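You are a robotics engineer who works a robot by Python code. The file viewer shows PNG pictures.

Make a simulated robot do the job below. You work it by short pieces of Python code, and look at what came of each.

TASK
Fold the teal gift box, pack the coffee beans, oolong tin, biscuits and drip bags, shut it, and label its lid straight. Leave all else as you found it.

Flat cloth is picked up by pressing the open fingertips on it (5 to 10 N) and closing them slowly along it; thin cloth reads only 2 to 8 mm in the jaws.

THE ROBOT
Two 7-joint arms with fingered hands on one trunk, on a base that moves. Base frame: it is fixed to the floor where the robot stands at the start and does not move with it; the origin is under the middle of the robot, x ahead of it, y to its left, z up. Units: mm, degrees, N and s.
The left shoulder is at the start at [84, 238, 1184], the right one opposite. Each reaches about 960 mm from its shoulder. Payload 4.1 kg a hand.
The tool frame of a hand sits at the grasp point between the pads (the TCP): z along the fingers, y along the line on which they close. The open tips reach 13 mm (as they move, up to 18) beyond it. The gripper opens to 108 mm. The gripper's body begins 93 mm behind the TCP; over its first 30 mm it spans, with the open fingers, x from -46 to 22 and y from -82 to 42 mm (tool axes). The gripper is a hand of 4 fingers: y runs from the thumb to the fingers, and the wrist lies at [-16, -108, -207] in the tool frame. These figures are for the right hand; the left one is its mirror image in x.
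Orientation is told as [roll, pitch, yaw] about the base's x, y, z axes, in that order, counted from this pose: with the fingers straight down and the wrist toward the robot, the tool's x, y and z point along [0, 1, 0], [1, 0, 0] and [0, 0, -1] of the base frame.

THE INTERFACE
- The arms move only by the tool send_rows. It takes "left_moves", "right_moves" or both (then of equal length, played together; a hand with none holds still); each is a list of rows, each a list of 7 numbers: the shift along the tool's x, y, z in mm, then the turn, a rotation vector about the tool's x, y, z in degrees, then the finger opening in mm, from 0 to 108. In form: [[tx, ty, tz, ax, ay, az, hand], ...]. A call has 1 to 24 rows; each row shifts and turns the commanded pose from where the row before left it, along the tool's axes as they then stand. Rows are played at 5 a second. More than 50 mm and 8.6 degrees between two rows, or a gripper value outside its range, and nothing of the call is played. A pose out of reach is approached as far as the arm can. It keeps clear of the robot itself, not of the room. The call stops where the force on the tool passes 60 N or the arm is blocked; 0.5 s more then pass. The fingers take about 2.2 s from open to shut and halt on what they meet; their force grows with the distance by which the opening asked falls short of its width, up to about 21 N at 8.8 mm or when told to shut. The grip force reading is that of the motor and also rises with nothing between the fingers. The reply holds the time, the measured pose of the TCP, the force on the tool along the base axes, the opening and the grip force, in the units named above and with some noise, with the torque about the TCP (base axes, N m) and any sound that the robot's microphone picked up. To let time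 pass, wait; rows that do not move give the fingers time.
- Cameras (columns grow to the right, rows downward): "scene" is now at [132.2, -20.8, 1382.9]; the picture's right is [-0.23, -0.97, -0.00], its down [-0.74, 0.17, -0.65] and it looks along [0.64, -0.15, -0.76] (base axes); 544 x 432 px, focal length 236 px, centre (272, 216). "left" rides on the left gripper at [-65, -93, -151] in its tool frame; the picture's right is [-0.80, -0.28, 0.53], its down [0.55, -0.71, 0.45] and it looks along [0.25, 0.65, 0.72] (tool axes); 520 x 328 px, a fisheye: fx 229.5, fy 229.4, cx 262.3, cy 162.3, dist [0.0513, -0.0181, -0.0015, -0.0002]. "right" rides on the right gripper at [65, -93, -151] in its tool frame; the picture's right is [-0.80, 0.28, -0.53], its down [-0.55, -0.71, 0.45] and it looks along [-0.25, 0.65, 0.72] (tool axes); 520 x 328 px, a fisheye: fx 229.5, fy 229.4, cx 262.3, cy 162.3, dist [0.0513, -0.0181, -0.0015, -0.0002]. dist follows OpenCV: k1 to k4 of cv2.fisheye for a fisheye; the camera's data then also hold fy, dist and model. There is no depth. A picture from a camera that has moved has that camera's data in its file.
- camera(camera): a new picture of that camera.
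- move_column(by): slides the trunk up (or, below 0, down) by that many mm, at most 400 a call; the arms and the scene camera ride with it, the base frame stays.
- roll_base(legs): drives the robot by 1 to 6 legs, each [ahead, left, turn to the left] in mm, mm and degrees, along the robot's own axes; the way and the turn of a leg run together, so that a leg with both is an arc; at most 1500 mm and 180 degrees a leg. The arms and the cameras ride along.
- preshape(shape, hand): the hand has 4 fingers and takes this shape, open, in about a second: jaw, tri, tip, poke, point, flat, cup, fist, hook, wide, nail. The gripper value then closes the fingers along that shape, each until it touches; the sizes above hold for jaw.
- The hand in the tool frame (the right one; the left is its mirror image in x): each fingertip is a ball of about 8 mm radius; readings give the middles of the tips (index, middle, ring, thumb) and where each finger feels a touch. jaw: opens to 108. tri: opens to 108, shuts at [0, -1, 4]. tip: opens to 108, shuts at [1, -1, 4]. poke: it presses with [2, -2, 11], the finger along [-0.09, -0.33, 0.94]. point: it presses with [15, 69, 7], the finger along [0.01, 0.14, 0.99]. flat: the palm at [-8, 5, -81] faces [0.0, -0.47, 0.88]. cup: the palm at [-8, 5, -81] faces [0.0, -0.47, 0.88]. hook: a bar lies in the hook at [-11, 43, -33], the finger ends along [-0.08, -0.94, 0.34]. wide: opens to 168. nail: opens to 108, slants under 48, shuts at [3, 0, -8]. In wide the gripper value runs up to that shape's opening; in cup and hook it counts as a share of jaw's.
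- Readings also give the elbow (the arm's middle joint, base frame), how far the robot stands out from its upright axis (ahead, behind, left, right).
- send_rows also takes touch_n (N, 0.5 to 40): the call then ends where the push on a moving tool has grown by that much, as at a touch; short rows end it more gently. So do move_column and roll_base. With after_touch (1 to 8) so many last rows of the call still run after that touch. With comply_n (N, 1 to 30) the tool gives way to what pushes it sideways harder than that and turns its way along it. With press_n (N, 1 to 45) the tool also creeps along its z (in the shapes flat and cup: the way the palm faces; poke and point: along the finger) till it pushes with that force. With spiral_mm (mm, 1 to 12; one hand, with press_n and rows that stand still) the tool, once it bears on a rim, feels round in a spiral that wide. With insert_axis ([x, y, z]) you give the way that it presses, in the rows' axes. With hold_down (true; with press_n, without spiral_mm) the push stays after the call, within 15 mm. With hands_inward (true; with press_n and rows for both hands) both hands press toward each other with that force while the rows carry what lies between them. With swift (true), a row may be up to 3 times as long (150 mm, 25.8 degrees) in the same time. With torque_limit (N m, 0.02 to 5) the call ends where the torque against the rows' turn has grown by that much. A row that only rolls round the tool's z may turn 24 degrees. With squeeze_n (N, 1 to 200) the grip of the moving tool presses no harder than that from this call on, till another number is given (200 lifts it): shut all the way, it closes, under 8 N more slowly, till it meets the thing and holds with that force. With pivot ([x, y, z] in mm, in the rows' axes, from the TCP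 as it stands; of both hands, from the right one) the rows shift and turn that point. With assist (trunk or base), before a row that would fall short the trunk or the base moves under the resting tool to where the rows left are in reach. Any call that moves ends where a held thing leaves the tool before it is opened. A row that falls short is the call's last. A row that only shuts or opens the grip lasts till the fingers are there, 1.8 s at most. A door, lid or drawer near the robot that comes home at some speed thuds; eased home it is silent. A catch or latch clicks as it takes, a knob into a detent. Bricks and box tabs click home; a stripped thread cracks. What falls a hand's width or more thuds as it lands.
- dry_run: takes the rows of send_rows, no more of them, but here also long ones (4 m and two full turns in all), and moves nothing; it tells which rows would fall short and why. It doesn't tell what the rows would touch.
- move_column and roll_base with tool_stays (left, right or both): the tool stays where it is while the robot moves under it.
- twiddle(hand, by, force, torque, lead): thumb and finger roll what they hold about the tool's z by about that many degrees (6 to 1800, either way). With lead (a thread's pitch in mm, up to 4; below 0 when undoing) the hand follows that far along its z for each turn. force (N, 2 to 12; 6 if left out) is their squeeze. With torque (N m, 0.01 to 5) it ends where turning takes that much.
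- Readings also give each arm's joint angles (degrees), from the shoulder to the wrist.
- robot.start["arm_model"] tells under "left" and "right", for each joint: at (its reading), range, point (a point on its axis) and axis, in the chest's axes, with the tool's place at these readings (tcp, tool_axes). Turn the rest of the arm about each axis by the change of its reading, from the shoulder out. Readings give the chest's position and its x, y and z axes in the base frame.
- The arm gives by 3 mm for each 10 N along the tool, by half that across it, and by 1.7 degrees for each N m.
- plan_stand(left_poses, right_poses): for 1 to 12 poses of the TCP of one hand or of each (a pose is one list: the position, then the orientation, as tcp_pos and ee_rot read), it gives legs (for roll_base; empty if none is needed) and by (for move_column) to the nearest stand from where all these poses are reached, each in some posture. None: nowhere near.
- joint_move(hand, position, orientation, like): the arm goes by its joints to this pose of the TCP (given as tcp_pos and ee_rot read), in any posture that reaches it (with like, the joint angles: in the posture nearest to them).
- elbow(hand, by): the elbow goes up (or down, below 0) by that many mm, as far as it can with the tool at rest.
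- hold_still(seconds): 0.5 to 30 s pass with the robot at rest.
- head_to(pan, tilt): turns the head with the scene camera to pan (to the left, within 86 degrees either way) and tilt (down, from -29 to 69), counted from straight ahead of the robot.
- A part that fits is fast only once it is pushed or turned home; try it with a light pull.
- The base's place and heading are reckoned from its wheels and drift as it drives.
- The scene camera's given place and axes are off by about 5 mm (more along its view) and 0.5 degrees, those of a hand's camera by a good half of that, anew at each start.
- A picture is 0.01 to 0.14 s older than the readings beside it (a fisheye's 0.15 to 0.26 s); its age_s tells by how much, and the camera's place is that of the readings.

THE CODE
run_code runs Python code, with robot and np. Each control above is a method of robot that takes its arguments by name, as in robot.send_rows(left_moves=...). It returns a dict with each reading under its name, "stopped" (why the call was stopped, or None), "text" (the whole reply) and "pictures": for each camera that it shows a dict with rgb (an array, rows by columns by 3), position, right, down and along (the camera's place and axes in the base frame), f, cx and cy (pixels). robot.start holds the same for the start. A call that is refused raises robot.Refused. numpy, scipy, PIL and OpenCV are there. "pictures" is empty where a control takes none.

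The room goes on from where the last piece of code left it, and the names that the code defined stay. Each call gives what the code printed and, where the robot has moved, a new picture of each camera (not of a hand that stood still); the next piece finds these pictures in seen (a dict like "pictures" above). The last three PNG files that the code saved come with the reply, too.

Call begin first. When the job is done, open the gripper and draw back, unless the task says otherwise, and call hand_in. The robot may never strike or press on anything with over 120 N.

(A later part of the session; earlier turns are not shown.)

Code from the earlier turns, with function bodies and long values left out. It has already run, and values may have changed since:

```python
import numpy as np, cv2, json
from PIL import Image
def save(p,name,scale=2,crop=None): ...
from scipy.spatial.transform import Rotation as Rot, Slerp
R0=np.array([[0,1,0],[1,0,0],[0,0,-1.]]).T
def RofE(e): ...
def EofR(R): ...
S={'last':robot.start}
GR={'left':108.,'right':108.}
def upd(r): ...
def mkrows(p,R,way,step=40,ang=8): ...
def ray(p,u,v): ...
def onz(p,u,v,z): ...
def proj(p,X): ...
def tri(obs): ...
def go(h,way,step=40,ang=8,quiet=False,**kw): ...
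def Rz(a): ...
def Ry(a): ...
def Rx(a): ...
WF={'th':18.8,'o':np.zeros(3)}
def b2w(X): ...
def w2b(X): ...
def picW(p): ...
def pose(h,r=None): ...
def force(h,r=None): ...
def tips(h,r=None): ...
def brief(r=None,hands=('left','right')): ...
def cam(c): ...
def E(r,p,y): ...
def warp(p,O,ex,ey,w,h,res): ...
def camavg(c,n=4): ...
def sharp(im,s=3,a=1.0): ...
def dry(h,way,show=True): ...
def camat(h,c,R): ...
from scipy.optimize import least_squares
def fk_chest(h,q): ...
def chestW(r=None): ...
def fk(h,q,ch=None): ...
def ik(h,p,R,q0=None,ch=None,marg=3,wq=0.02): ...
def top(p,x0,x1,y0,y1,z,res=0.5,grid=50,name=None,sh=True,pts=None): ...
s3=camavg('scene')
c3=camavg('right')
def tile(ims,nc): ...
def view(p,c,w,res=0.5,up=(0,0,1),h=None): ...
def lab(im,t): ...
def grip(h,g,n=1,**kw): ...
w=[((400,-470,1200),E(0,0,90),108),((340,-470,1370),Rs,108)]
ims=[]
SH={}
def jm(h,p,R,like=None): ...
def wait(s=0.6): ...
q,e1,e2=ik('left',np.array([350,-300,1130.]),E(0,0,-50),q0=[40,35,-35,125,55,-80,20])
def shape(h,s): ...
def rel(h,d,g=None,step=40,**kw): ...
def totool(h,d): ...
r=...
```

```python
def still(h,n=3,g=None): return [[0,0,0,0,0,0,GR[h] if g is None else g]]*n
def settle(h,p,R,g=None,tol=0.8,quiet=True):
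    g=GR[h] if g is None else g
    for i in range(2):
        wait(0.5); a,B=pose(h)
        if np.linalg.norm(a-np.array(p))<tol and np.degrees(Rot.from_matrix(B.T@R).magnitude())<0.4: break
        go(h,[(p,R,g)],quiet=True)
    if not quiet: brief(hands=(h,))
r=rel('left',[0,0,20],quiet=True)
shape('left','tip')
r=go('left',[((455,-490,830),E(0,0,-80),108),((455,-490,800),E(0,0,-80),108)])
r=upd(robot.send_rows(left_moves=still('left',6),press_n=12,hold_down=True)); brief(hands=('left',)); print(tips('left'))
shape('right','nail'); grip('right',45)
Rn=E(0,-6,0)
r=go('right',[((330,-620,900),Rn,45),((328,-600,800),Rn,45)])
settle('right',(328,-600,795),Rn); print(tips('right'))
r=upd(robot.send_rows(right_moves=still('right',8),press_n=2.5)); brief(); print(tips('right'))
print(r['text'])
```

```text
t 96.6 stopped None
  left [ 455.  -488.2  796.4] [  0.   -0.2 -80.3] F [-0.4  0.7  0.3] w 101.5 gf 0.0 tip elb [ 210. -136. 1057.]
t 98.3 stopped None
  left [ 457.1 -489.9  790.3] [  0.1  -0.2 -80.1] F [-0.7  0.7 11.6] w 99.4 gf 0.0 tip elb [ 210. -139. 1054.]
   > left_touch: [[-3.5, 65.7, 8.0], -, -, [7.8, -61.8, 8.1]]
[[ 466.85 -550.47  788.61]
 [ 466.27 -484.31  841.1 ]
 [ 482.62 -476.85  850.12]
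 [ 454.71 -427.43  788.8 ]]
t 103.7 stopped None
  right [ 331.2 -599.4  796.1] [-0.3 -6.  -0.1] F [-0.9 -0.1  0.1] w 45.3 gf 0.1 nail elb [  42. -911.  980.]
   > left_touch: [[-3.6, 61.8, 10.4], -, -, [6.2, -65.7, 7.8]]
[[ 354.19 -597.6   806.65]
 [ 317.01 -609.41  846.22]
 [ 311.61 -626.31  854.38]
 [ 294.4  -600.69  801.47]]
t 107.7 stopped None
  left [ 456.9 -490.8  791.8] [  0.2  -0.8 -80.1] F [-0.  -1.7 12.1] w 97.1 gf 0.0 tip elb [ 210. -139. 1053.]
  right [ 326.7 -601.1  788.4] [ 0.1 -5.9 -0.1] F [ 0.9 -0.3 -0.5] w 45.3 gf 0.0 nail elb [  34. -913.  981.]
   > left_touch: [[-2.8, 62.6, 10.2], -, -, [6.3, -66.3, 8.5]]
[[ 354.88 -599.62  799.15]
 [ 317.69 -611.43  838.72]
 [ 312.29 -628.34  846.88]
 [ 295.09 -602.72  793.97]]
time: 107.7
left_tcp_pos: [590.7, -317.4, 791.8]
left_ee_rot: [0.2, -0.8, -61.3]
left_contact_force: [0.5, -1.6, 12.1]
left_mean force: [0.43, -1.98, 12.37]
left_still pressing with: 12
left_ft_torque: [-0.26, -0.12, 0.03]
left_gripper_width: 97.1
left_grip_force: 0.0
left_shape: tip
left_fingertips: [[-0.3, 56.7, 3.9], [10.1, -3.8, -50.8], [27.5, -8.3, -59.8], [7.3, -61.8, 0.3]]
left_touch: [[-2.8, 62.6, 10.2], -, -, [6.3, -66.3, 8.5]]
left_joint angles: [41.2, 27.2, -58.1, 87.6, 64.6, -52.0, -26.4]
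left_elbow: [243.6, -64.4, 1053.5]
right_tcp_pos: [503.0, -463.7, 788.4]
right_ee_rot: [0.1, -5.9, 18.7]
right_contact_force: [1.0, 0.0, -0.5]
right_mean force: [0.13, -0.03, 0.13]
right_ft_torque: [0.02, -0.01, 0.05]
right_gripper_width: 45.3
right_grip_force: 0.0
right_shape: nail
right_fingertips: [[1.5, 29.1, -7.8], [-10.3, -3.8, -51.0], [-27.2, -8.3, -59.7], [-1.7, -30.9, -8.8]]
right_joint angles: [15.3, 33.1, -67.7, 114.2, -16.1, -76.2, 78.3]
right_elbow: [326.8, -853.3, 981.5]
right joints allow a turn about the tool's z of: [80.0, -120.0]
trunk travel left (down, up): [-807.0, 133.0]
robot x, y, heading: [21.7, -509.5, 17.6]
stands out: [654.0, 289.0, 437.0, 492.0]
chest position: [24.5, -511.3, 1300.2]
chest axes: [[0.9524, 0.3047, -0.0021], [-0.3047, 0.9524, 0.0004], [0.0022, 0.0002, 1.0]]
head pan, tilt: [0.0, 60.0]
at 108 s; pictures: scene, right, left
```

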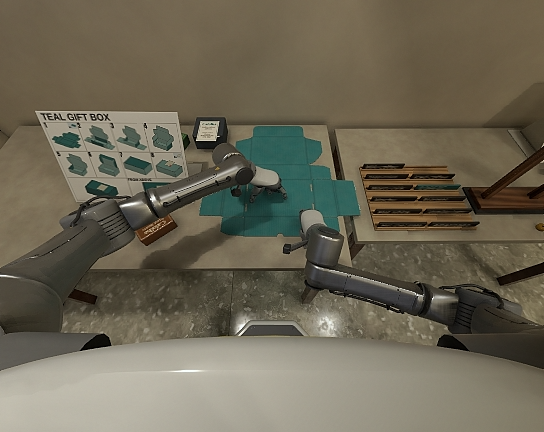

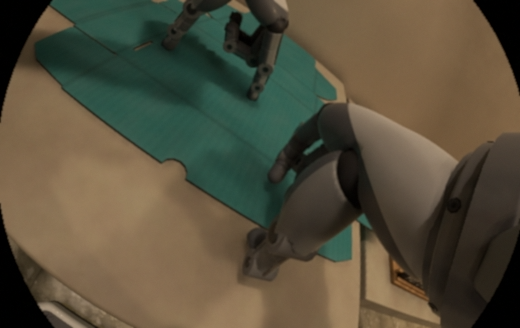

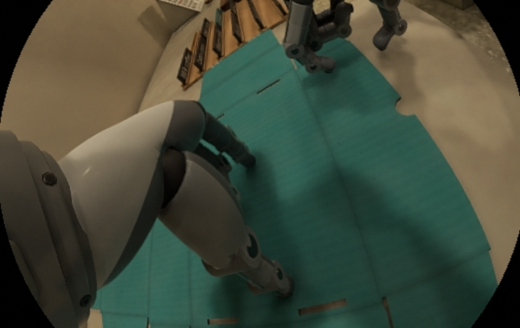

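```python
def rows_w(h,d,n,g=None):
    g=GR[h] if g is None else g
    v=totool(h,np.array(d,float)/n); return [[*v,0,0,0,g]]*n
def send(h,rows,**kw): return upd(robot.send_rows(**{h+'_moves':rows},**kw))
r=send('right',rows_w('right',[0,0,-4],2))
r=send('right',still('right',12),press_n=3); brief(hands=('right',)); print(tips('right')[[0,3]], r['right_mean force'])
for i in range(4):
    r=send('right',rows_w('right',[7,0,0],4)+still('right',2),press_n=3); brief(hands=('right',)); print(tips('right')[[0,3]], r.get('right_mean force'))
pl=camavg('left',2); pr=camavg('right',2)
T=tips('right')[3]
Image.fromarray(tile([view(pl,T,120,0.2),view(pr,T,120,0.2)],2)).save('a.png')
```

```text
t 113.0 stopped None
  right [ 326.6 -598.6  783.5] [ 0.1 -5.8 -0.1] F [-1.3  0.5  2.8] w 45.2 gf 0.1 nail elb [  36. -910.  980.]
   > left_touch: [[-2.6, 61.8, 10.1], -, -, [6.1, -65.5, 7.9]]
   > right_touch: [-, -, -, [2.7, -28.1, 1.6]]
[[ 354.78 -597.16  794.2 ]
 [ 294.99 -600.25  789.13]] [-0.39, -1.04, 2.57]
t 114.5 stopped None
  right [ 333.8 -600.1  783.8] [ 0.5 -5.9 -0.1] F [-0.5 -0.5  1.4] w 45.6 gf 0.0 nail elb [  39. -910.  980.]
   > left_touch: [[-3.3, 62.2, 9.6], -, -, [5.7, -66.1, 8.0]]
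   > right_touch: [-, -, -, [3.6, -27.4, 2.0]]
[[ 361.96 -598.71  794.56]
 [ 302.94 -601.41  788.84]] [-1.4, -0.13, 3.27]
t 115.9 stopped None
  right [ 341.8 -600.   783.5] [ 0.3 -6.  -0. ] F [-0.2  0.3  2.5] w 46.0 gf 0.1 nail elb [  39. -911.  980.]
   > left_touch: [[-3.5, 61.9, 10.2], -, -, [5.6, -66.0, 7.9]]
   > right_touch: [-, -, -, [3.2, -27.8, 0.2]]
[[ 369.88 -598.59  794.31]
 [ 310.87 -601.39  788.49]] [-0.47, -0.05, 2.32]
t 117.7 stopped None
  right [ 345.1 -600.5  784.1] [ 0.3 -5.7 -0. ] F [-6.6 -0.5  5.3] w 47.3 gf 0.0 nail elb [  46. -906.  981.]
   > left_touch: [[-3.2, 61.9, 9.8], -, -, [5.0, -65.7, 9.7]]
   > right_touch: [-, -, -, [-2.9, -29.5, -1.0]]
[[ 373.26 -599.09  794.76]
 [ 311.38 -602.89  788.36]] [-5.31, -1.72, 3.87]
t 119.4 stopped None
  right [ 351.4 -600.8  783.7] [ 0.2 -5.7  0. ] F [-5.9 -1.1  1.4] w 44.6 gf 0.0 nail elb [  51. -904.  983.]
   > left_touch: [[-3.0, 59.6, 10.9], -, -, [3.9, -65.0, 8.4]]
   > right_touch: [-, -, -, [-4.7, -25.9, -1.4]]
[[ 379.61 -599.33  794.36]
 [ 321.18 -601.94  789.72]] [-6.53, -3.29, 1.31]
at 120 s; pictures: scene, right, a.png
```

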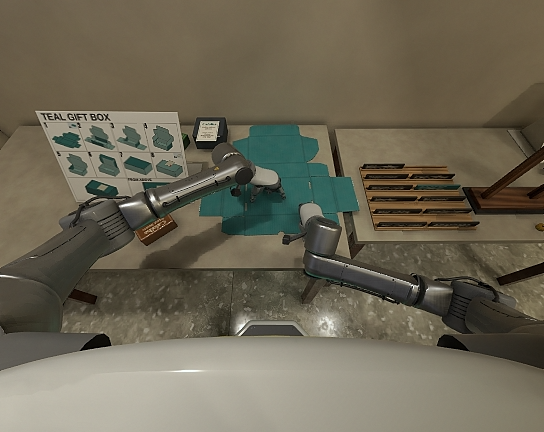

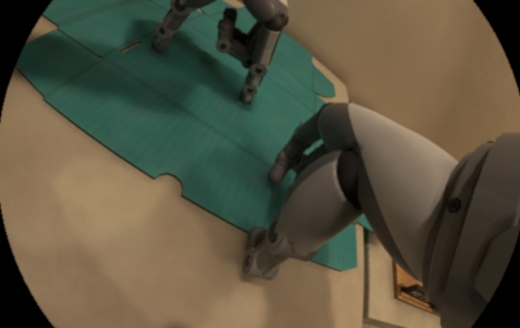

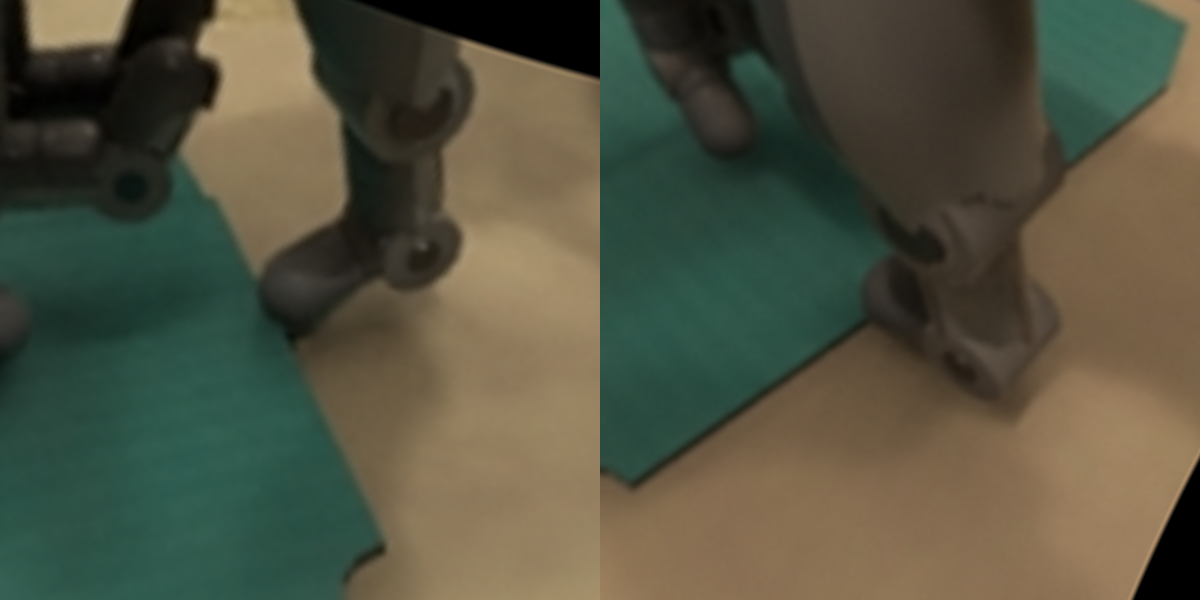

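```python
r=send('right',rows_w('right',[0,0,6],6)+still('right',2)); brief(hands=('right',)); print(tips('right')[[0,3]], r.get('right_mean force'))
pl=camavg('left',2); pr=camavg('right',2)
T=tips('right')[3]
Image.fromarray(tile([view(pl,T,120,0.2),view(pr,T,120,0.2)],2)).save('a.png')
```

```text
t 123.7 stopped None
  right [ 353.2 -599.5  790.1] [ 0.1 -6.1  0. ] F [-2.8  0.2 -1.8] w 45.8 gf 0.1 nail elb [  50. -907.  983.]
   > left_touch: [[-3.7, 59.9, 10.9], -, -, [4.2, -63.9, 8.2]]
   > right_touch: [-, -, -, [-7.4, -27.8, -1.1]]
[[ 381.35 -598.04  800.95]
 [ 321.92 -601.34  796.1 ]] [-3.42, -0.96, -0.61]
at 124 s; pictures: scene, right, left, a.png
```

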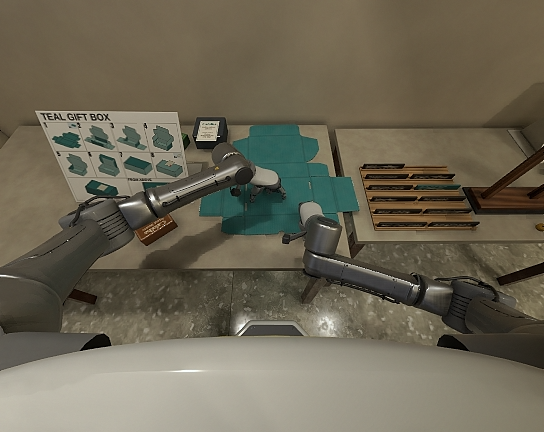

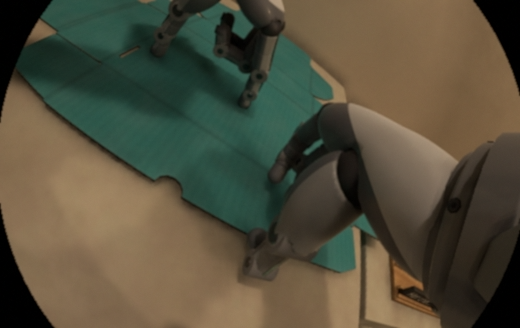

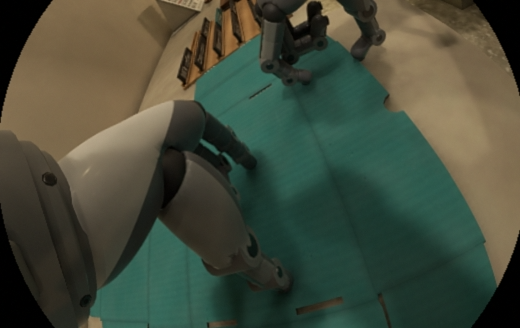

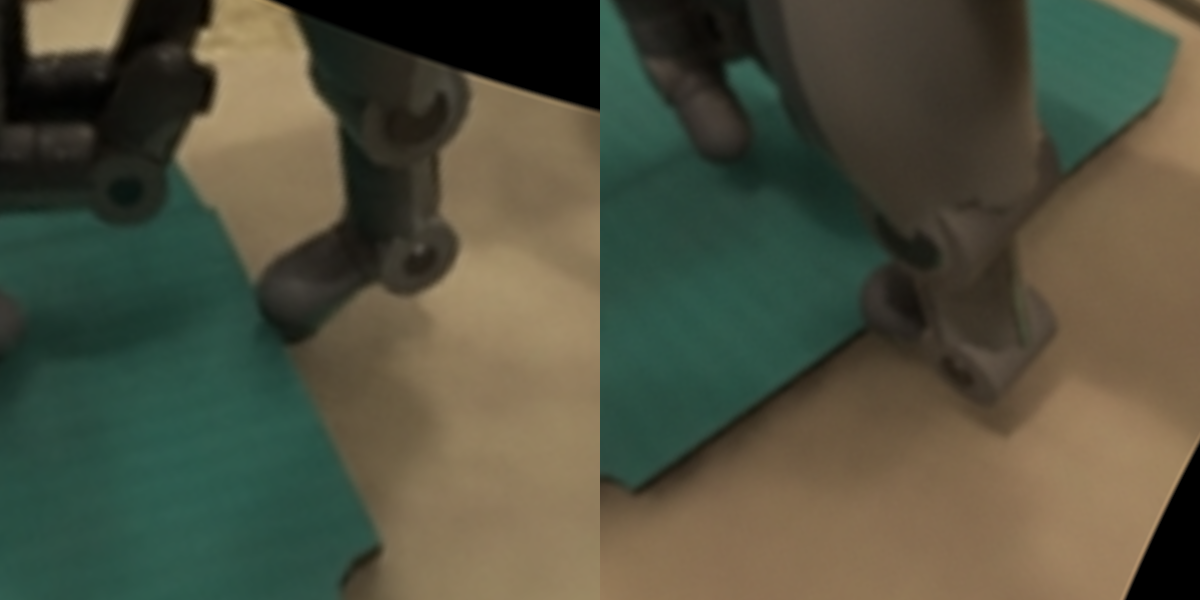

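```python
def arc(h,Ct,H,axis,dang,n,frac=0.0,dr=0.0,g=None,start=None):
    """rows that carry tool point Ct round the line (H,axis) by dang deg; tool turns by frac of it; radius changes by dr"""
    g=GR[h] if g is None else g
    p,R=start or pose(h); axis=np.array(axis,float)/np.linalg.norm(axis); H=np.array(H,float); Ct=np.array(Ct,float)
    C=p+R@Ct; v=C-H; va=axis*(v@axis); vr=v-va; r0=np.linalg.norm(vr); way=[]
    for i in range(1,n+1):
        a=np.radians(dang)*i/n
        Ci=H+va+Rot.from_rotvec(axis*a).apply(vr)*(r0+dr*i/n)/r0
        Ri=Rot.from_rotvec(axis*a*frac).as_matrix()@R
        way.append((Ci-Ri@Ct,Ri,g,1))
    return mkrows(p,R,way)
Ct=[-5,-27,-1]
p,R=pose('right'); C=p+R@Ct; print(C)
H=np.array([C[0]+74.5,C[1],782.5])
for i in range(4):
    r=send('right',arc('right',Ct,H,[0,1,0],11,4,frac=0.5,dr=-0.3)+still('right',2)); brief(hands=('right',)); print(r.get('right_mean force'),r['right_joint angles'])
    if 'right_touch' not in r['text']: break
pl=camavg('left',2); pr=camavg('right',2)
T=tips('right')[3]
Image.fromarray(tile([view(pl,T,160,0.3),view(pr,T,160,0.3)],2)).save('a.png')
```

```text
[ 326.29 -604.52  788.22]
t 128.3 stopped None
  right [ 358.  -601.6  800.6] [ 0.1 -0.8 -0. ] F [-0.7  0.5 -0.5] w 45.9 gf 0.0 nail elb [  71. -905.  992.]
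   > left_touch: [[-3.4, 60.1, 10.9], -, -, [3.8, -63.9, 9.8]]
[-0.04, -0.22, -0.06] [20.0, 32.1, -63.8, 113.5, -4.6, -79.1, 73.4]
at 129 s; pictures: scene, right, a.png
```

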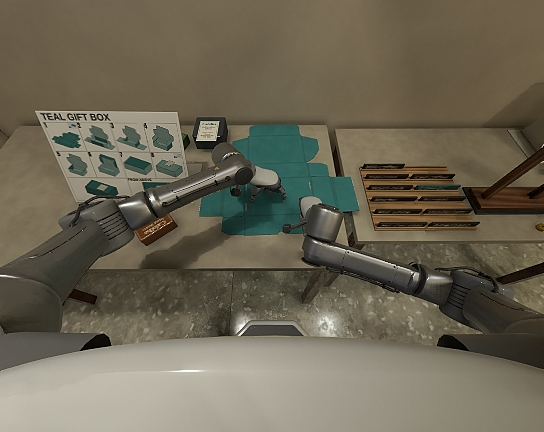

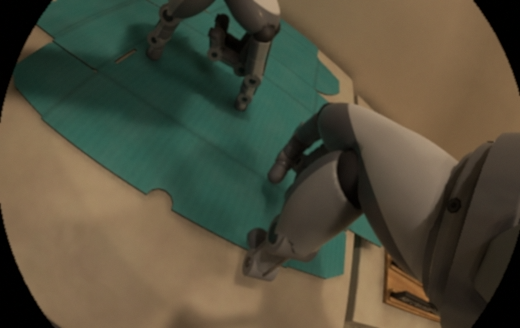

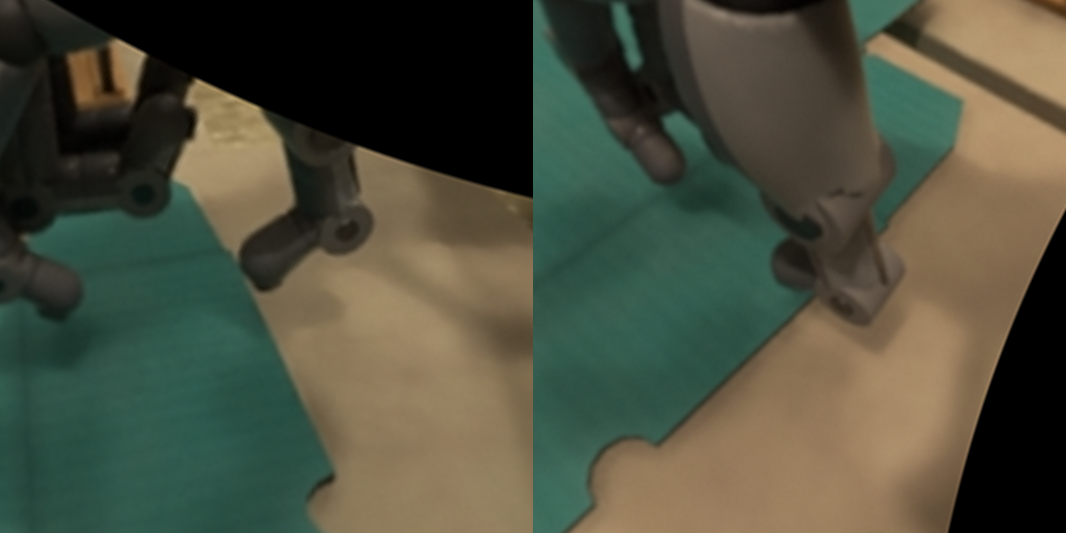

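```python
r=go('right',[((330,-640,900),E(0,0,10),45)])
_=top(c3,300,640,-670,-230,783,0.3,20,'a.png')
_=top(c3,540,880,-670,-310,783,0.3,20,'b.png')
```

```text
t 131.7 stopped None
  right [ 331.4 -639.4  900.5] [-0.1 -0.1 10.1] F [0.3 0.2 0.2] w 45.9 gf 0.1 nail elb [  79. -970. 1039.]
   > left_touch: [[-2.8, 59.1, 10.5], -, -, [3.4, -64.7, 8.8]]
at 132 s; pictures: scene, right, a.png, b.png
```

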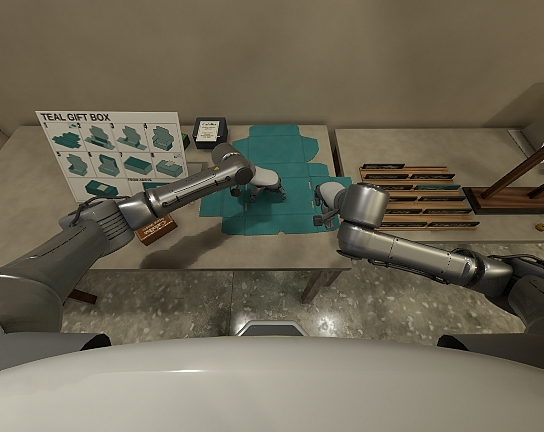

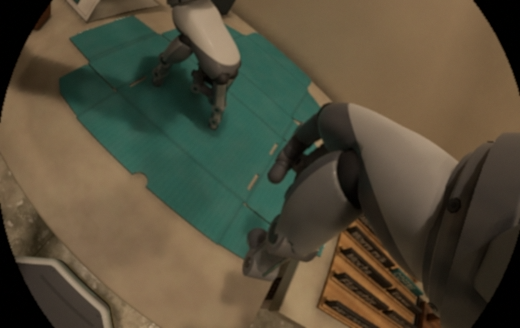

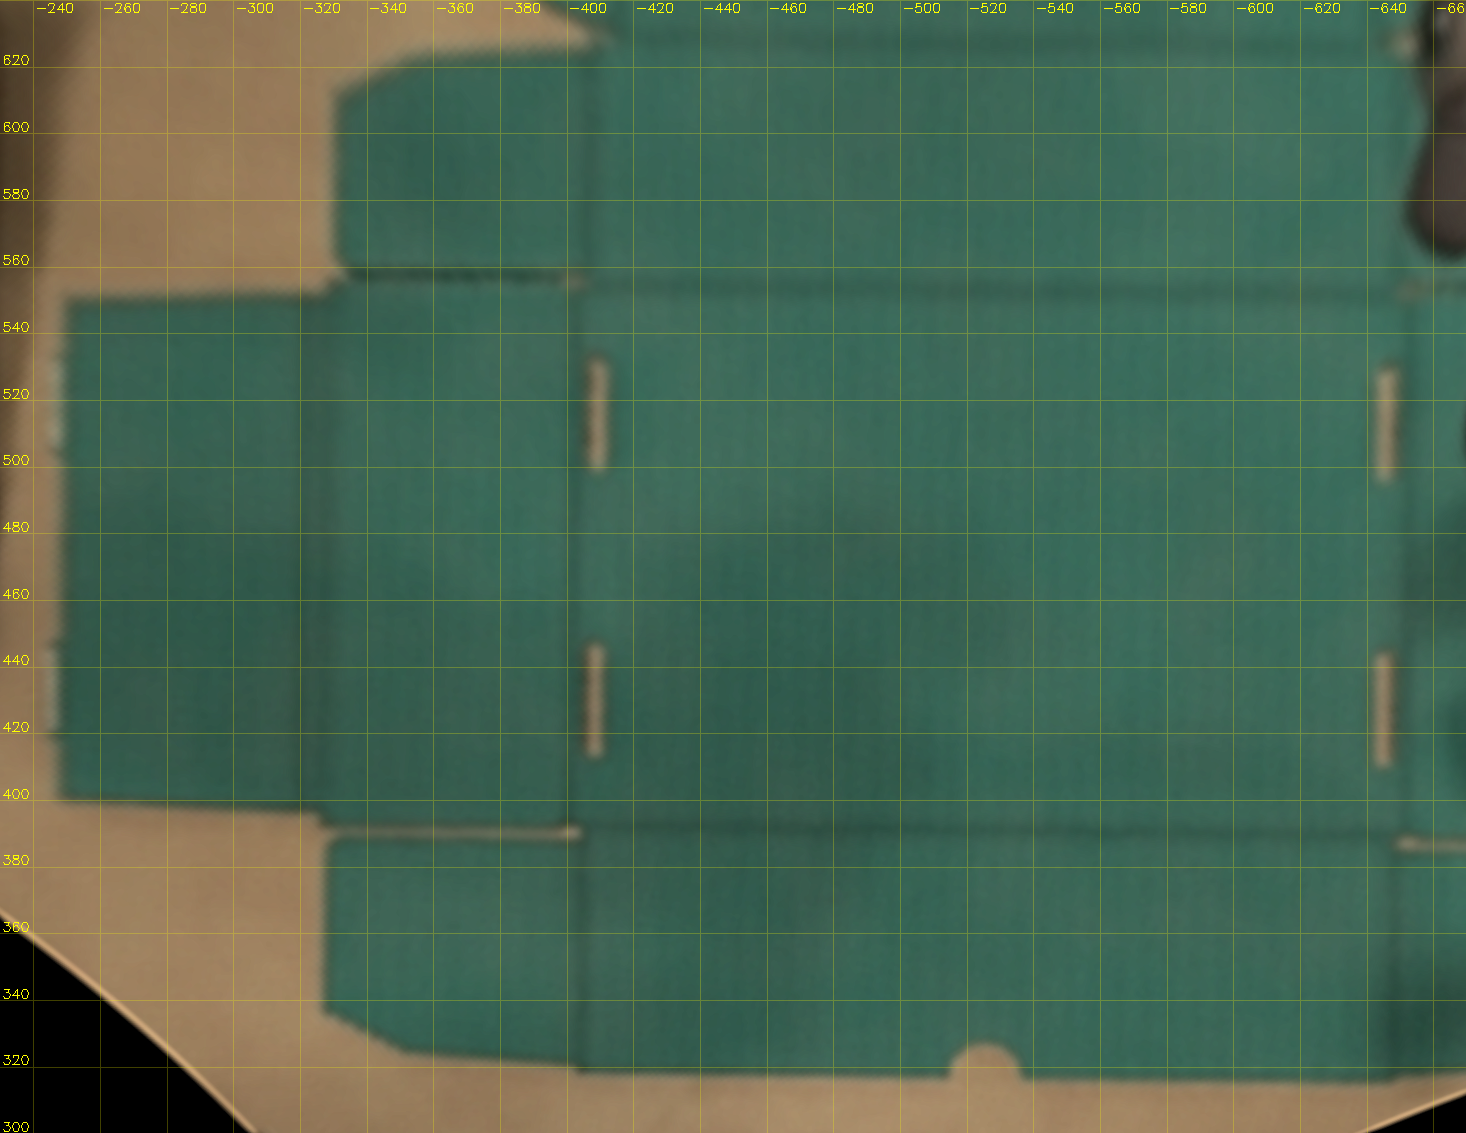

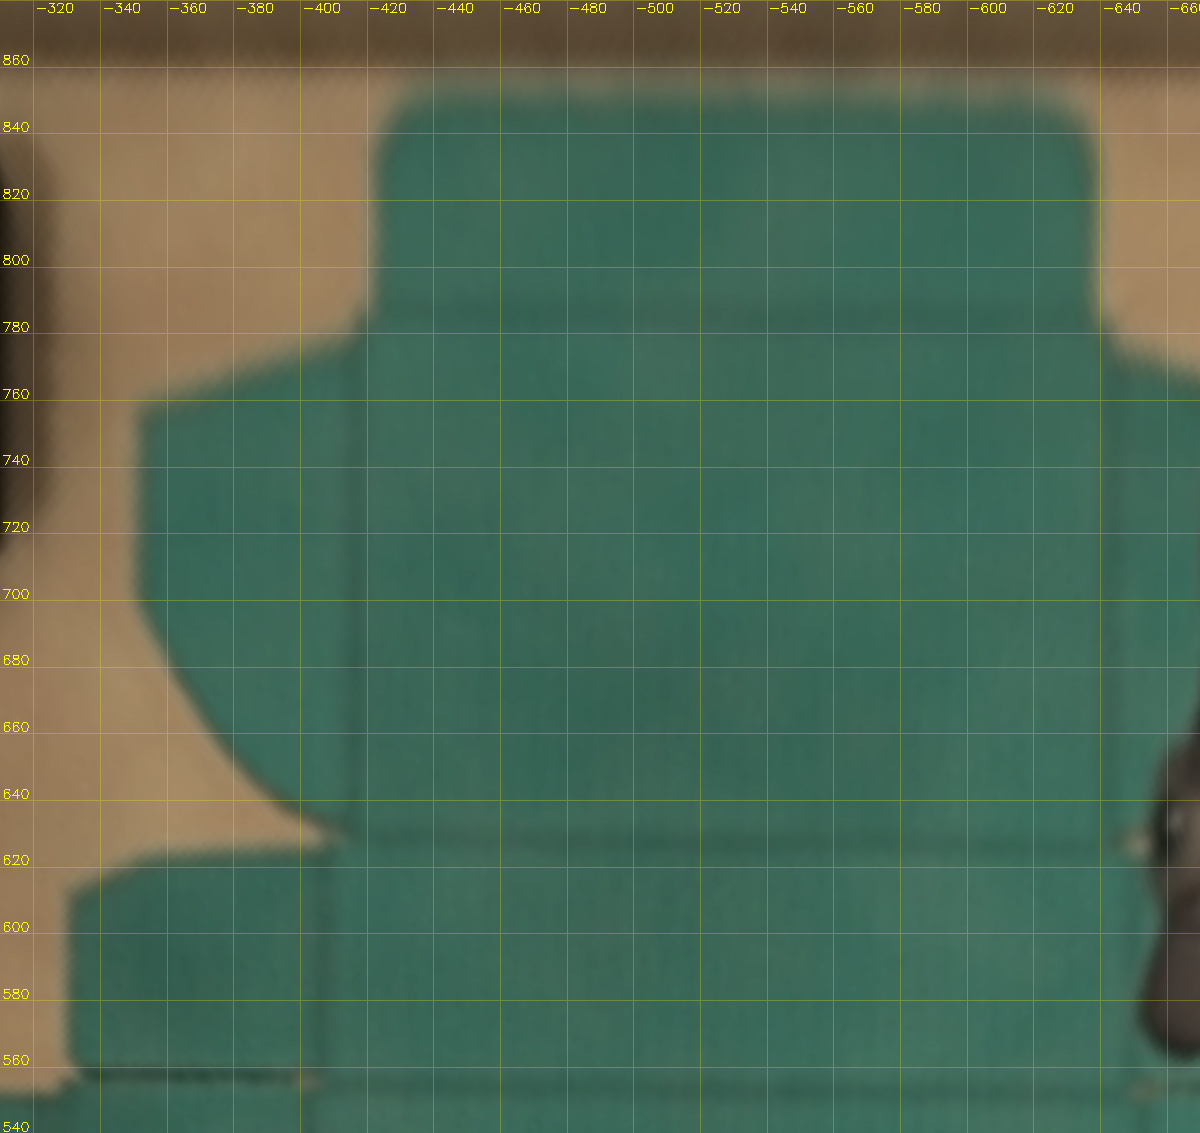

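```python
# panels: name:(parent, hinge point (flat), hinge axis (positive = fold up/in), polygon (flat coords))
PAN={}
def addp(n,par,hp,ax,poly): PAN[n]=(par,np.array([*hp,0.]),np.array([*ax,0.]),np.array([[*q,0.] for q in poly]))
addp('base',None,(0,0),(1,0),[(-81,-124.5),(81,-124.5),(81,124.5),(-81,124.5)])
addp('F','base',(-81,0),(0,1),[(-81,121.5),(-155,121.5),(-155,11),(-148,8),(-145,0),(-148,-8),(-155,-11),(-155,-121.5),(-81,-121.5)])
addp('B','base',(81,0),(0,-1),[(81,121.5),(155,121.5),(155,-121.5),(81,-121.5)])
addp('lid','B',(155,0),(0,-1),[(155,114),(312,114),(312,-114),(155,-114)])
addp('tuck','lid',(312,0),(0,-1),[(312,109),(364,109),(376,104),(381,92),(381,-92),(376,-104),(364,-109),(312,-109)])
for s,n in((1,'L'),(-1,'R')):
    addp('eF'+n,'F',(0,121.5*s),(s,0),[(x,y*s) for x,y in[(-83,121.5),(-83.5,198.5),(-137,198.5),(-149,175),(-153,121.5)]])
    addp('eB'+n,'B',(0,121.5*s),(s,0),[(x,y*s) for x,y in[(83,121.5),(83.5,198.5),(137,198.5),(149,175),(153,121.5)]])
    addp('w'+n,'lid',(0,114*s),(s,0),[(x,y*s) for x,y in[(157,114),(165,135),(183,155),(205,168),(228,179),(285,179),(306,114)]])
    addp('o'+n,'base',(0,124.5*s),(s,0),[(x,y*s) for x,y in[(-80.5,124.5),(-80.5,199.5),(80.5,199.5),(80.5,124.5)]])
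    addp('s'+n,'o'+n,(0,199.5*s),(s,0),[(x,y*s) for x,y in[(-78,199.5),(-78,206.5),(78,206.5),(78,199.5)]])
    addp('i'+n,'s'+n,(0,206.5*s),(s,0),[(x,y*s) for x,y in[(-77.5,206.5),(-75,279),(75,279),(77.5,206.5)]])
BX={'x':472.,'y':-527.,'yaw':-0.55,'z':781.5,**{k:0. for k in PAN if k!='base'}}
def xf(n,B=None):
    B=B or BX
    if n=='base': return Rz(B['yaw'])@Ry(B.get('pitch',0))@Rx(B.get('roll',0)),np.array([B['x'],B['y'],B['z']])
    par,hp,ax,_=PAN[n]; R,t=xf(par,B); Ri=Rot.from_rotvec(ax*np.radians(B[n])).as_matrix()
    return R@Ri,R@(hp-Ri@hp)+t
def bp(n,x,y,z=0,B=None):
    R,t=xf(n,B); return R@np.array([x,y,z],float)+t
def bw(x,y,z=0): return bp('base',x,y,z)
def poly(n,B=None):
    R,t=xf(n,B); return PAN[n][3]@R.T+t
SLOTS=[[(a*27,b*118),(a*60,b*118)] for a in(1,-1) for b in(1,-1)]
def over(p,scale=3,crop=None,B=None,names=None,col=(255,60,60),pts=None,gain=1.25):
    im=np.clip(np.asarray(p['rgb']).astype(float)*gain,0,255).astype(np.uint8); x0=y0=0
    if crop is not None: x0,y0,x1,y1=crop; im=im[y0:y1,x0:x1]
    im=np.ascontiguousarray(cv2.resize(im,None,fx=scale,fy=scale,interpolation=cv2.INTER_CUBIC))
    def px(X): return (proj(p,X)-[x0,y0]+0.5)*scale-0.5
    def seg(a,b):
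        n=max(2,int(np.linalg.norm(a-b)/5))
        for u in px(np.linspace(a,b,n)):
            if np.all(np.abs(u)<1e4): cv2.circle(im,(int(round(u[0])),int(round(u[1]))),1,col,-1)
    for n in (PAN if names is None else names):
        P=poly(n,B)
        for i in range(len(P)): seg(P[i],P[(i+1)%len(P)])
        if n=='base':
            for a,b in SLOTS: seg(bp('base',*a,1.5,B),bp('base',*b,1.5,B))
    if pts is not None:
        for u in px(np.array(pts)): cv2.circle(im,(int(round(u[0])),int(round(u[1]))),4,(255,255,0),1)
    return im
def png(im,n='a.png'): Image.fromarray(im).save(n)
def tealness(p):
    a=np.asarray(p['rgb']).astype(np.float32); return (a[...,1]-a[...,0])/(a[...,1]+a[...,0]+20)
def fitbox(pics,keys,B=None,names=None,rad=(8,5,3,2),verbose=True):
    """silhouette fit: outline points against the teal / not-teal border"""
    from scipy.ndimage import map_coordinates
    B=dict(B or BX); names=list(PAN) if names is None else names
    smp=[]
    for n in names:
        P=PAN[n][3]
        for i in range(len(P)):
            a,b=P[i],P[(i+1)%len(P)]; L=np.linalg.norm(b-a); k=max(1,int(L/8))
            for t in (np.arange(k)+.5)/k: smp.append((n,a+(b-a)*t,(b-a)/L))
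    def world(B):
        X={n:xf(n,B) for n in names}
        return np.array([X[n][0]@q+X[n][1] for n,q,d in smp]),np.array([X[n][0]@d for n,q,d in smp])
    Ts=[tealness(p) for p in pics]
    for rr in rad:
        X,D=world(B); obs=[]
        for p,T in zip(pics,Ts):
            uv=proj(p,X); tg=proj(p,X+D)-uv; tg/=np.linalg.norm(tg,axis=1)[:,None]+1e-9; nr=np.stack([-tg[:,1],tg[:,0]],1)
            sc_=4; m=np.zeros((T.shape[0]*sc_,T.shape[1]*sc_),np.uint8)
            for n in PAN:
                P=poly(n,B); Pd=np.concatenate([np.linspace(P[i],P[(i+1)%len(P)],8) for i in range(len(P))])
                cv2.fillPoly(m,[np.round(np.clip(proj(p,Pd),-2000,2000)*sc_).astype(np.int32)],1)
            ins=lambda u: map_coordinates(m,[u[:,1]*sc_,u[:,0]*sc_],order=0)
            a_,b_=ins(uv+nr*1.5),ins(uv-nr*1.5); nr[a_>b_]*=-1   # outward
            ok=(a_!=b_)&(uv[:,0]>8)&(uv[:,1]>8)&(uv[:,0]<T.shape[1]-8)&(uv[:,1]<T.shape[0]-8)
            s=np.arange(-rr-2,rr+2.01,0.25); I=np.where(ok)[0]; idx=[];tar=[]
            for i in I:
                pr=map_coordinates(T,[uv[i,1]+nr[i,1]*s,uv[i,0]+nr[i,0]*s],order=1)
                g=pr[:-8]-pr[8:]; j=np.argmax(g)
                if g[j]>0.08 and 0<j<len(g)-1 and pr[j]>0.06:
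                    idx.append(i); tar.append(uv[i]+nr[i]*s[j+4])
            if idx: obs.append((p,np.array(idx),np.array(tar),nr[idx]))
        def f(x):
            B2=dict(B); B2.update(zip(keys,x)); X,_=world(B2)
            return np.concatenate([np.sum((proj(p,X[i])-t)*n,1) for p,i,t,n in obs]+[0.02*(x-x0)])
        x0=np.array([B[k] for k in keys],float)
        s=least_squares(f,x0,loss='cauchy',f_scale=max(0.5,rr/4)); B.update(zip(keys,[float(v) for v in s.x]))
    if verbose: print({k:round(B[k],1) for k in keys},'n',len(s.fun),'med',np.median(np.abs(s.fun)).round(2))
    return B
for p_ in(c3,s3): fitbox([p_],['x','y','yaw'])
pr=camavg('right',2); sc=camavg('scene',2)
BX.update(x=478,yaw=2)
fitbox([sc],['x','y','yaw']); BX=fitbox([pr],['x','y','yaw'])
png(over(pr,3))
```

```text
{'x': 472.2, 'y': -527.4, 'yaw': -0.8} n 225 med 0.25
{'x': 464.8, 'y': -527.2, 'yaw': -1.0} n 260 med 0.25
{'x': 473.3, 'y': -524.8, 'yaw': 1.4} n 193 med 0.25
{'x': 479.6, 'y': -524.3, 'yaw': 1.6} n 168 med 0.24
at 134 s; pictures: a.png
```

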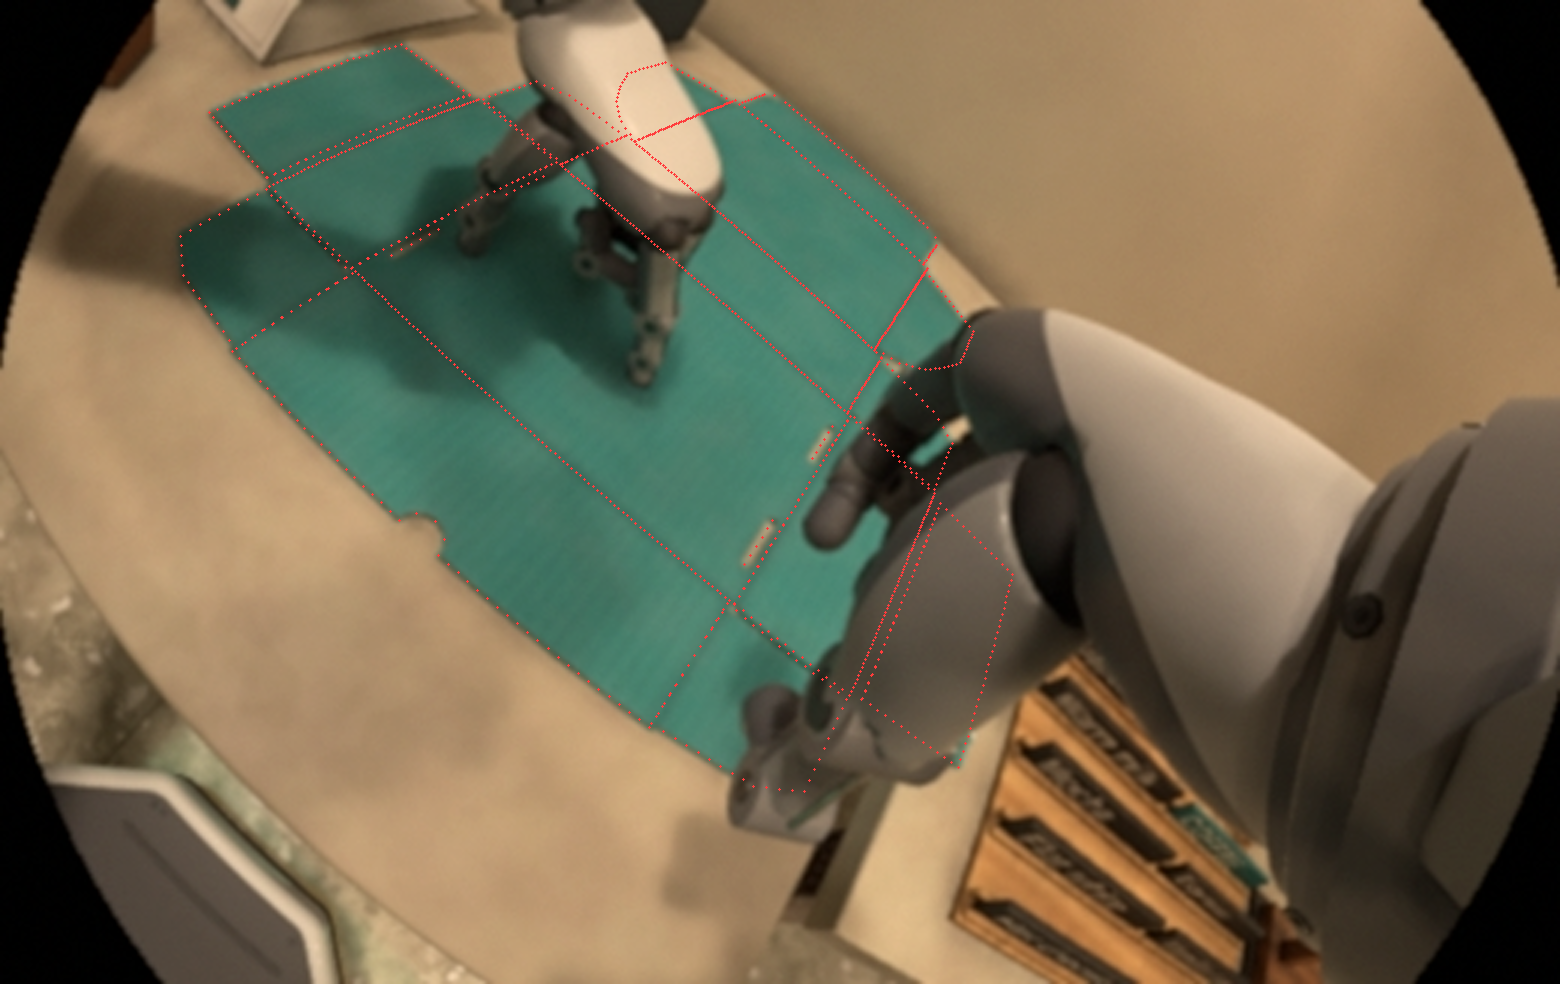

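```python
r=rel('left',[0,0,60],quiet=True)
r=go('left',[((380,-300,1080),E(0,0,-50),108)],quiet=True)
CAL=[]
def snap(c):
    wait(0.6); CAL.append((c,camavg(c,2)))
for P,e in [((420,-620,900),(0,0,10)),((480,-600,1000),(0,0,40)),((520,-520,900),(0,0,80)),((450,-560,880),(0,-20,-10)),((560,-640,950),(0,-10,20))]:
    r=go('right',[(P,E(*e),45)],quiet=True); snap('right')
r=go('right',[((380,-760,1080),E(0,0,40),45)],quiet=True)
snap('scene')
for P,e in [((420,-420,900),(0,0,-20)),((480,-450,1000),(0,0,-45)),((500,-520,900),(0,0,-80)),((450,-500,880),(0,-20,0))]:
    r=go('left',[(P,E(*e),108)],quiet=True); snap('left')
r=go('left',[((400,-400,950),E(0,0,-60),108)])
for c,p_ in CAL: print(c,end=' '); fitbox([p_],['x','y','yaw'])
```

```text
t 164.9 stopped None
  left [ 399.6 -401.1  949.9] [  0.3   0.2 -59.7] F [-0.  -0.3 -0.8] w 105.1 gf 0.0 tip elb [ 168.  -15. 1108.]
right {'x': 480.2, 'y': -526.0, 'yaw': 1.6} n 247 med 0.26
right {'x': 478.8, 'y': -524.7, 'yaw': 1.6} n 163 med 0.25
right {'x': 479.3, 'y': -525.6, 'yaw': 1.6} n 143 med 0.26
right {'x': 478.5, 'y': -526.3, 'yaw': 1.6} n 173 med 0.27
right {'x': 481.2, 'y': -525.6, 'yaw': 1.7} n 164 med 0.28
scene {'x': 473.4, 'y': -524.8, 'yaw': 1.4} n 260 med 0.24
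left {'x': 479.8, 'y': -530.2, 'yaw': 2.2} n 180 med 0.53
left {'x': 478.8, 'y': -530.6, 'yaw': 2.5} n 145 med 0.47
left {'x': 477.5, 'y': -532.3, 'yaw': 2.4} n 118 med 0.4
left {'x': 488.0, 'y': -530.5, 'yaw': 2.7} n 121 med 0.68
at 165 s; pictures: scene, right, left
```

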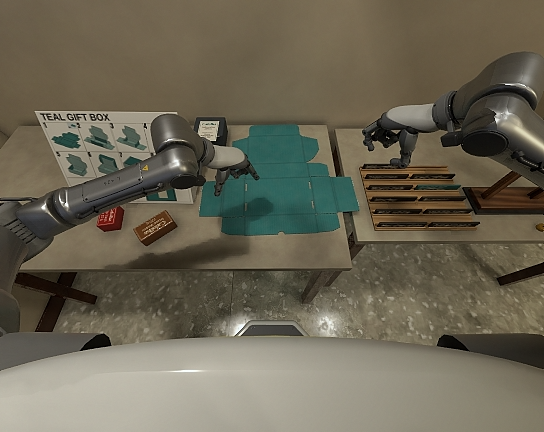

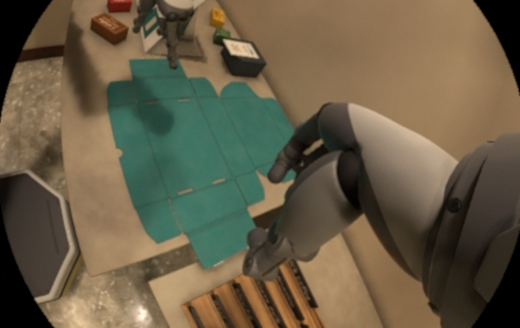

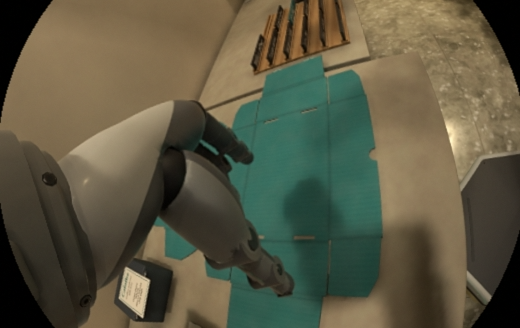

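```python
from scipy.ndimage import map_coordinates
def samples(names=None):
    smp=[]
    for n in (names or PAN):
        P=PAN[n][3]
        for i in range(len(P)):
            a,b=P[i],P[(i+1)%len(P)]; L=np.linalg.norm(b-a); k=max(1,int(L/8))
            for t in (np.arange(k)+.5)/k: smp.append((n,a+(b-a)*t,(b-a)/L))
    return smp
def sworld(smp,B):
    X={n:xf(n,B) for n in set(s[0] for s in smp)}
    return np.array([X[n][0]@q+X[n][1] for n,q,d in smp]),np.array([X[n][0]@d for n,q,d in smp])
def match(p,B,smp,rr):
    T=tealness(p); X,D=sworld(smp,B)
    uv=proj(p,X); tg=proj(p,X+D)-uv; tg/=np.linalg.norm(tg,axis=1)[:,None]+1e-9; nr=np.stack([-tg[:,1],tg[:,0]],1)
    sc_=4; m=np.zeros((T.shape[0]*sc_,T.shape[1]*sc_),np.uint8)
    for n in PAN:
        P=poly(n,B); Pd=np.concatenate([np.linspace(P[i],P[(i+1)%len(P)],8) for i in range(len(P))])
        cv2.fillPoly(m,[np.round(np.clip(proj(p,Pd),-2000,2000)*sc_).astype(np.int32)],1)
    ins=lambda u: map_coordinates(m,[u[:,1]*sc_,u[:,0]*sc_],order=0)
    a_,b_=ins(uv+nr*2.5),ins(uv-nr*2.5); nr[a_>b_]*=-1
    ok=(a_!=b_)&(uv[:,0]>8)&(uv[:,1]>8)&(uv[:,0]<T.shape[1]-8)&(uv[:,1]<T.shape[0]-8)
    s=np.arange(-rr-2,rr+2.01,0.25); idx=[];tar=[]
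    for i in np.where(ok)[0]:
        pr=map_coordinates(T,[uv[i,1]+nr[i,1]*s,uv[i,0]+nr[i,0]*s],order=1)
        g=pr[:-8]-pr[8:]; j=np.argmax(g)
        if g[j]>0.08 and 0<j<len(g)-1 and pr[j]>0.06: idx.append(i); tar.append(uv[i]+nr[i]*s[j+4])
    return np.array(idx,int),np.array(tar),nr[idx]
def corr(p,x):
    q=dict(p); A=np.stack([p['right'],p['down'],p['along']],1); q['position']=p['position']+A@x[:3]
    A=A@Rot.from_rotvec(np.radians(x[3:6])).as_matrix(); q['right'],q['down'],q['along']=A.T; return q
smp=samples(); cams=['right','left','scene']
obs=[]
for c,p_ in CAL:
    B=fitbox([p_],['x','y','yaw','z'],verbose=False); obs.append((c,p_,*match(p_,B,smp,3)))
def unpack(x): return {c:x[6*i:6*i+6] for i,c in enumerate(cams)}
def f(x):
    cc=unpack(x); B=dict(BX); B.update(x=x[18],y=x[19],yaw=x[20],z=x[21]); X,_=sworld(smp,B)
    ctr=np.array([B['x'],B['y'],B['z']]); X=ctr+(X-ctr)*x[22]
    out=[(np.sum((proj(corr(p_,cc[c]),X[i])-t)*n,1)+x[23+cams.index(c)])*0.3 for c,p_,i,t,n in obs]
    sig=np.r_[[3,3,3,.3,.3,.3]*2,[5,5,7,.5,.5,.5]]
    return np.concatenate(out+[0.4*x[:18]/sig,[0.4*(x[21]-782)/1.0]])
x0=np.r_[np.zeros(18),479.5,-526,1.6,782,1,0,0,0]
for it in range(2):
    s=least_squares(f,x0,loss='soft_l1',f_scale=0.15); x0=s.x
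    B=dict(BX); B.update(x=x0[18],y=x0[19],yaw=x0[20],z=x0[21])
    obs=[(c,p_,*match(corr(p_,unpack(x0)[c]),B,smp,2)) for c,p_ in CAL]
print(unpack(x0),x0[18:22],round(x0[22],4),x0[23:],np.median(np.abs(s.fun))/0.3)
for c,p_ in CAL: print(c,end=' '); fitbox([corr(p_,unpack(x0)[c])],['x','y','yaw'])
```

```text
{'right': array([ 0.45,  0.68, -1.44,  0.2 , -0.07, -0.06]), 'left': array([-0.11,  1.85,  2.43,  0.07,  0.45,  0.23]), 'scene': array([ 0.45, -3.48,  1.77,  0.12, -0.04, -0.36])} [ 479.47 -524.79    1.79  782.22] 1.0083 [-0.47 -0.09 -0.11] 0.3047716286261392
right {'x': 479.4, 'y': -523.9, 'yaw': 1.7} n 245 med 0.48
right {'x': 478.1, 'y': -523.2, 'yaw': 1.7} n 162 med 0.25
right {'x': 478.4, 'y': -524.5, 'yaw': 1.7} n 147 med 0.25
right {'x': 478.3, 'y': -525.4, 'yaw': 1.7} n 173 med 0.29
right {'x': 480.9, 'y': -524.9, 'yaw': 1.8} n 162 med 0.32
scene {'x': 479.8, 'y': -524.5, 'yaw': 1.8} n 262 med 0.26
left {'x': 478.5, 'y': -526.1, 'yaw': 1.8} n 219 med 0.53
left {'x': 478.0, 'y': -526.7, 'yaw': 2.0} n 153 med 0.44
left {'x': 478.1, 'y': -526.1, 'yaw': 2.0} n 141 med 0.28
left {'x': 482.8, 'y': -526.8, 'yaw': 2.0} n 126 med 0.45
at 165 s; pictures: none, as the robot has not moved
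```

```python
CC=unpack(x0.copy())
def cam(c):
    r=robot.camera(camera=c); return corr(picW(r['pictures'][c]),CC[c])
def last(c): return corr(picW(seen[c]),CC[c])
BX.update(x=479.5,y=-525,yaw=1.8,z=781.5)
r=go('left',[((470,-525,840),E(0,0,-85),108),((470,-525,798),E(0,0,-85),108)],quiet=True)
r=send('left',still('left',6),press_n=6); brief(hands=('left',))
p,R=pose('left')
r=go('left',[(p+[-60,0,0],Rz(-1)@R,108,6)],press_n=6)
BX['x']-=60; BX['yaw']-=1
sc=camavg('scene',2); BX=fitbox([sc],['x','y','yaw'],rad=(10,6,3,2))
png(over(sc,4,(150,100,400,300)))
```

```text
t 168.2 stopped None
  left [ 468.9 -526.5  792.4] [ -0.1  -0.2 -85.2] F [-1.1 -0.2  7.4] w 105.2 gf 0.0 tip elb [ 242. -173. 1077.]
   > left_touch: [[0.8, 60.6, 9.4], -, -, [8.8, -61.6, 7.7]]
t 169.9 stopped None
  left [ 411.2 -527.1  791.3] [  0.1  -0.1 -86.1] F [ 1.9 -0.7  6.2] w 108.1 gf 0.0 tip elb [ 216. -143. 1058.]
   > left_touch: [[-0.4, 61.3, 9.0], -, -, [7.6, -61.5, 8.8]]
{'x': 447.9, 'y': -526.0, 'yaw': 2.1} n 215 med 0.26
at 170 s; pictures: scene, left, a.png
```

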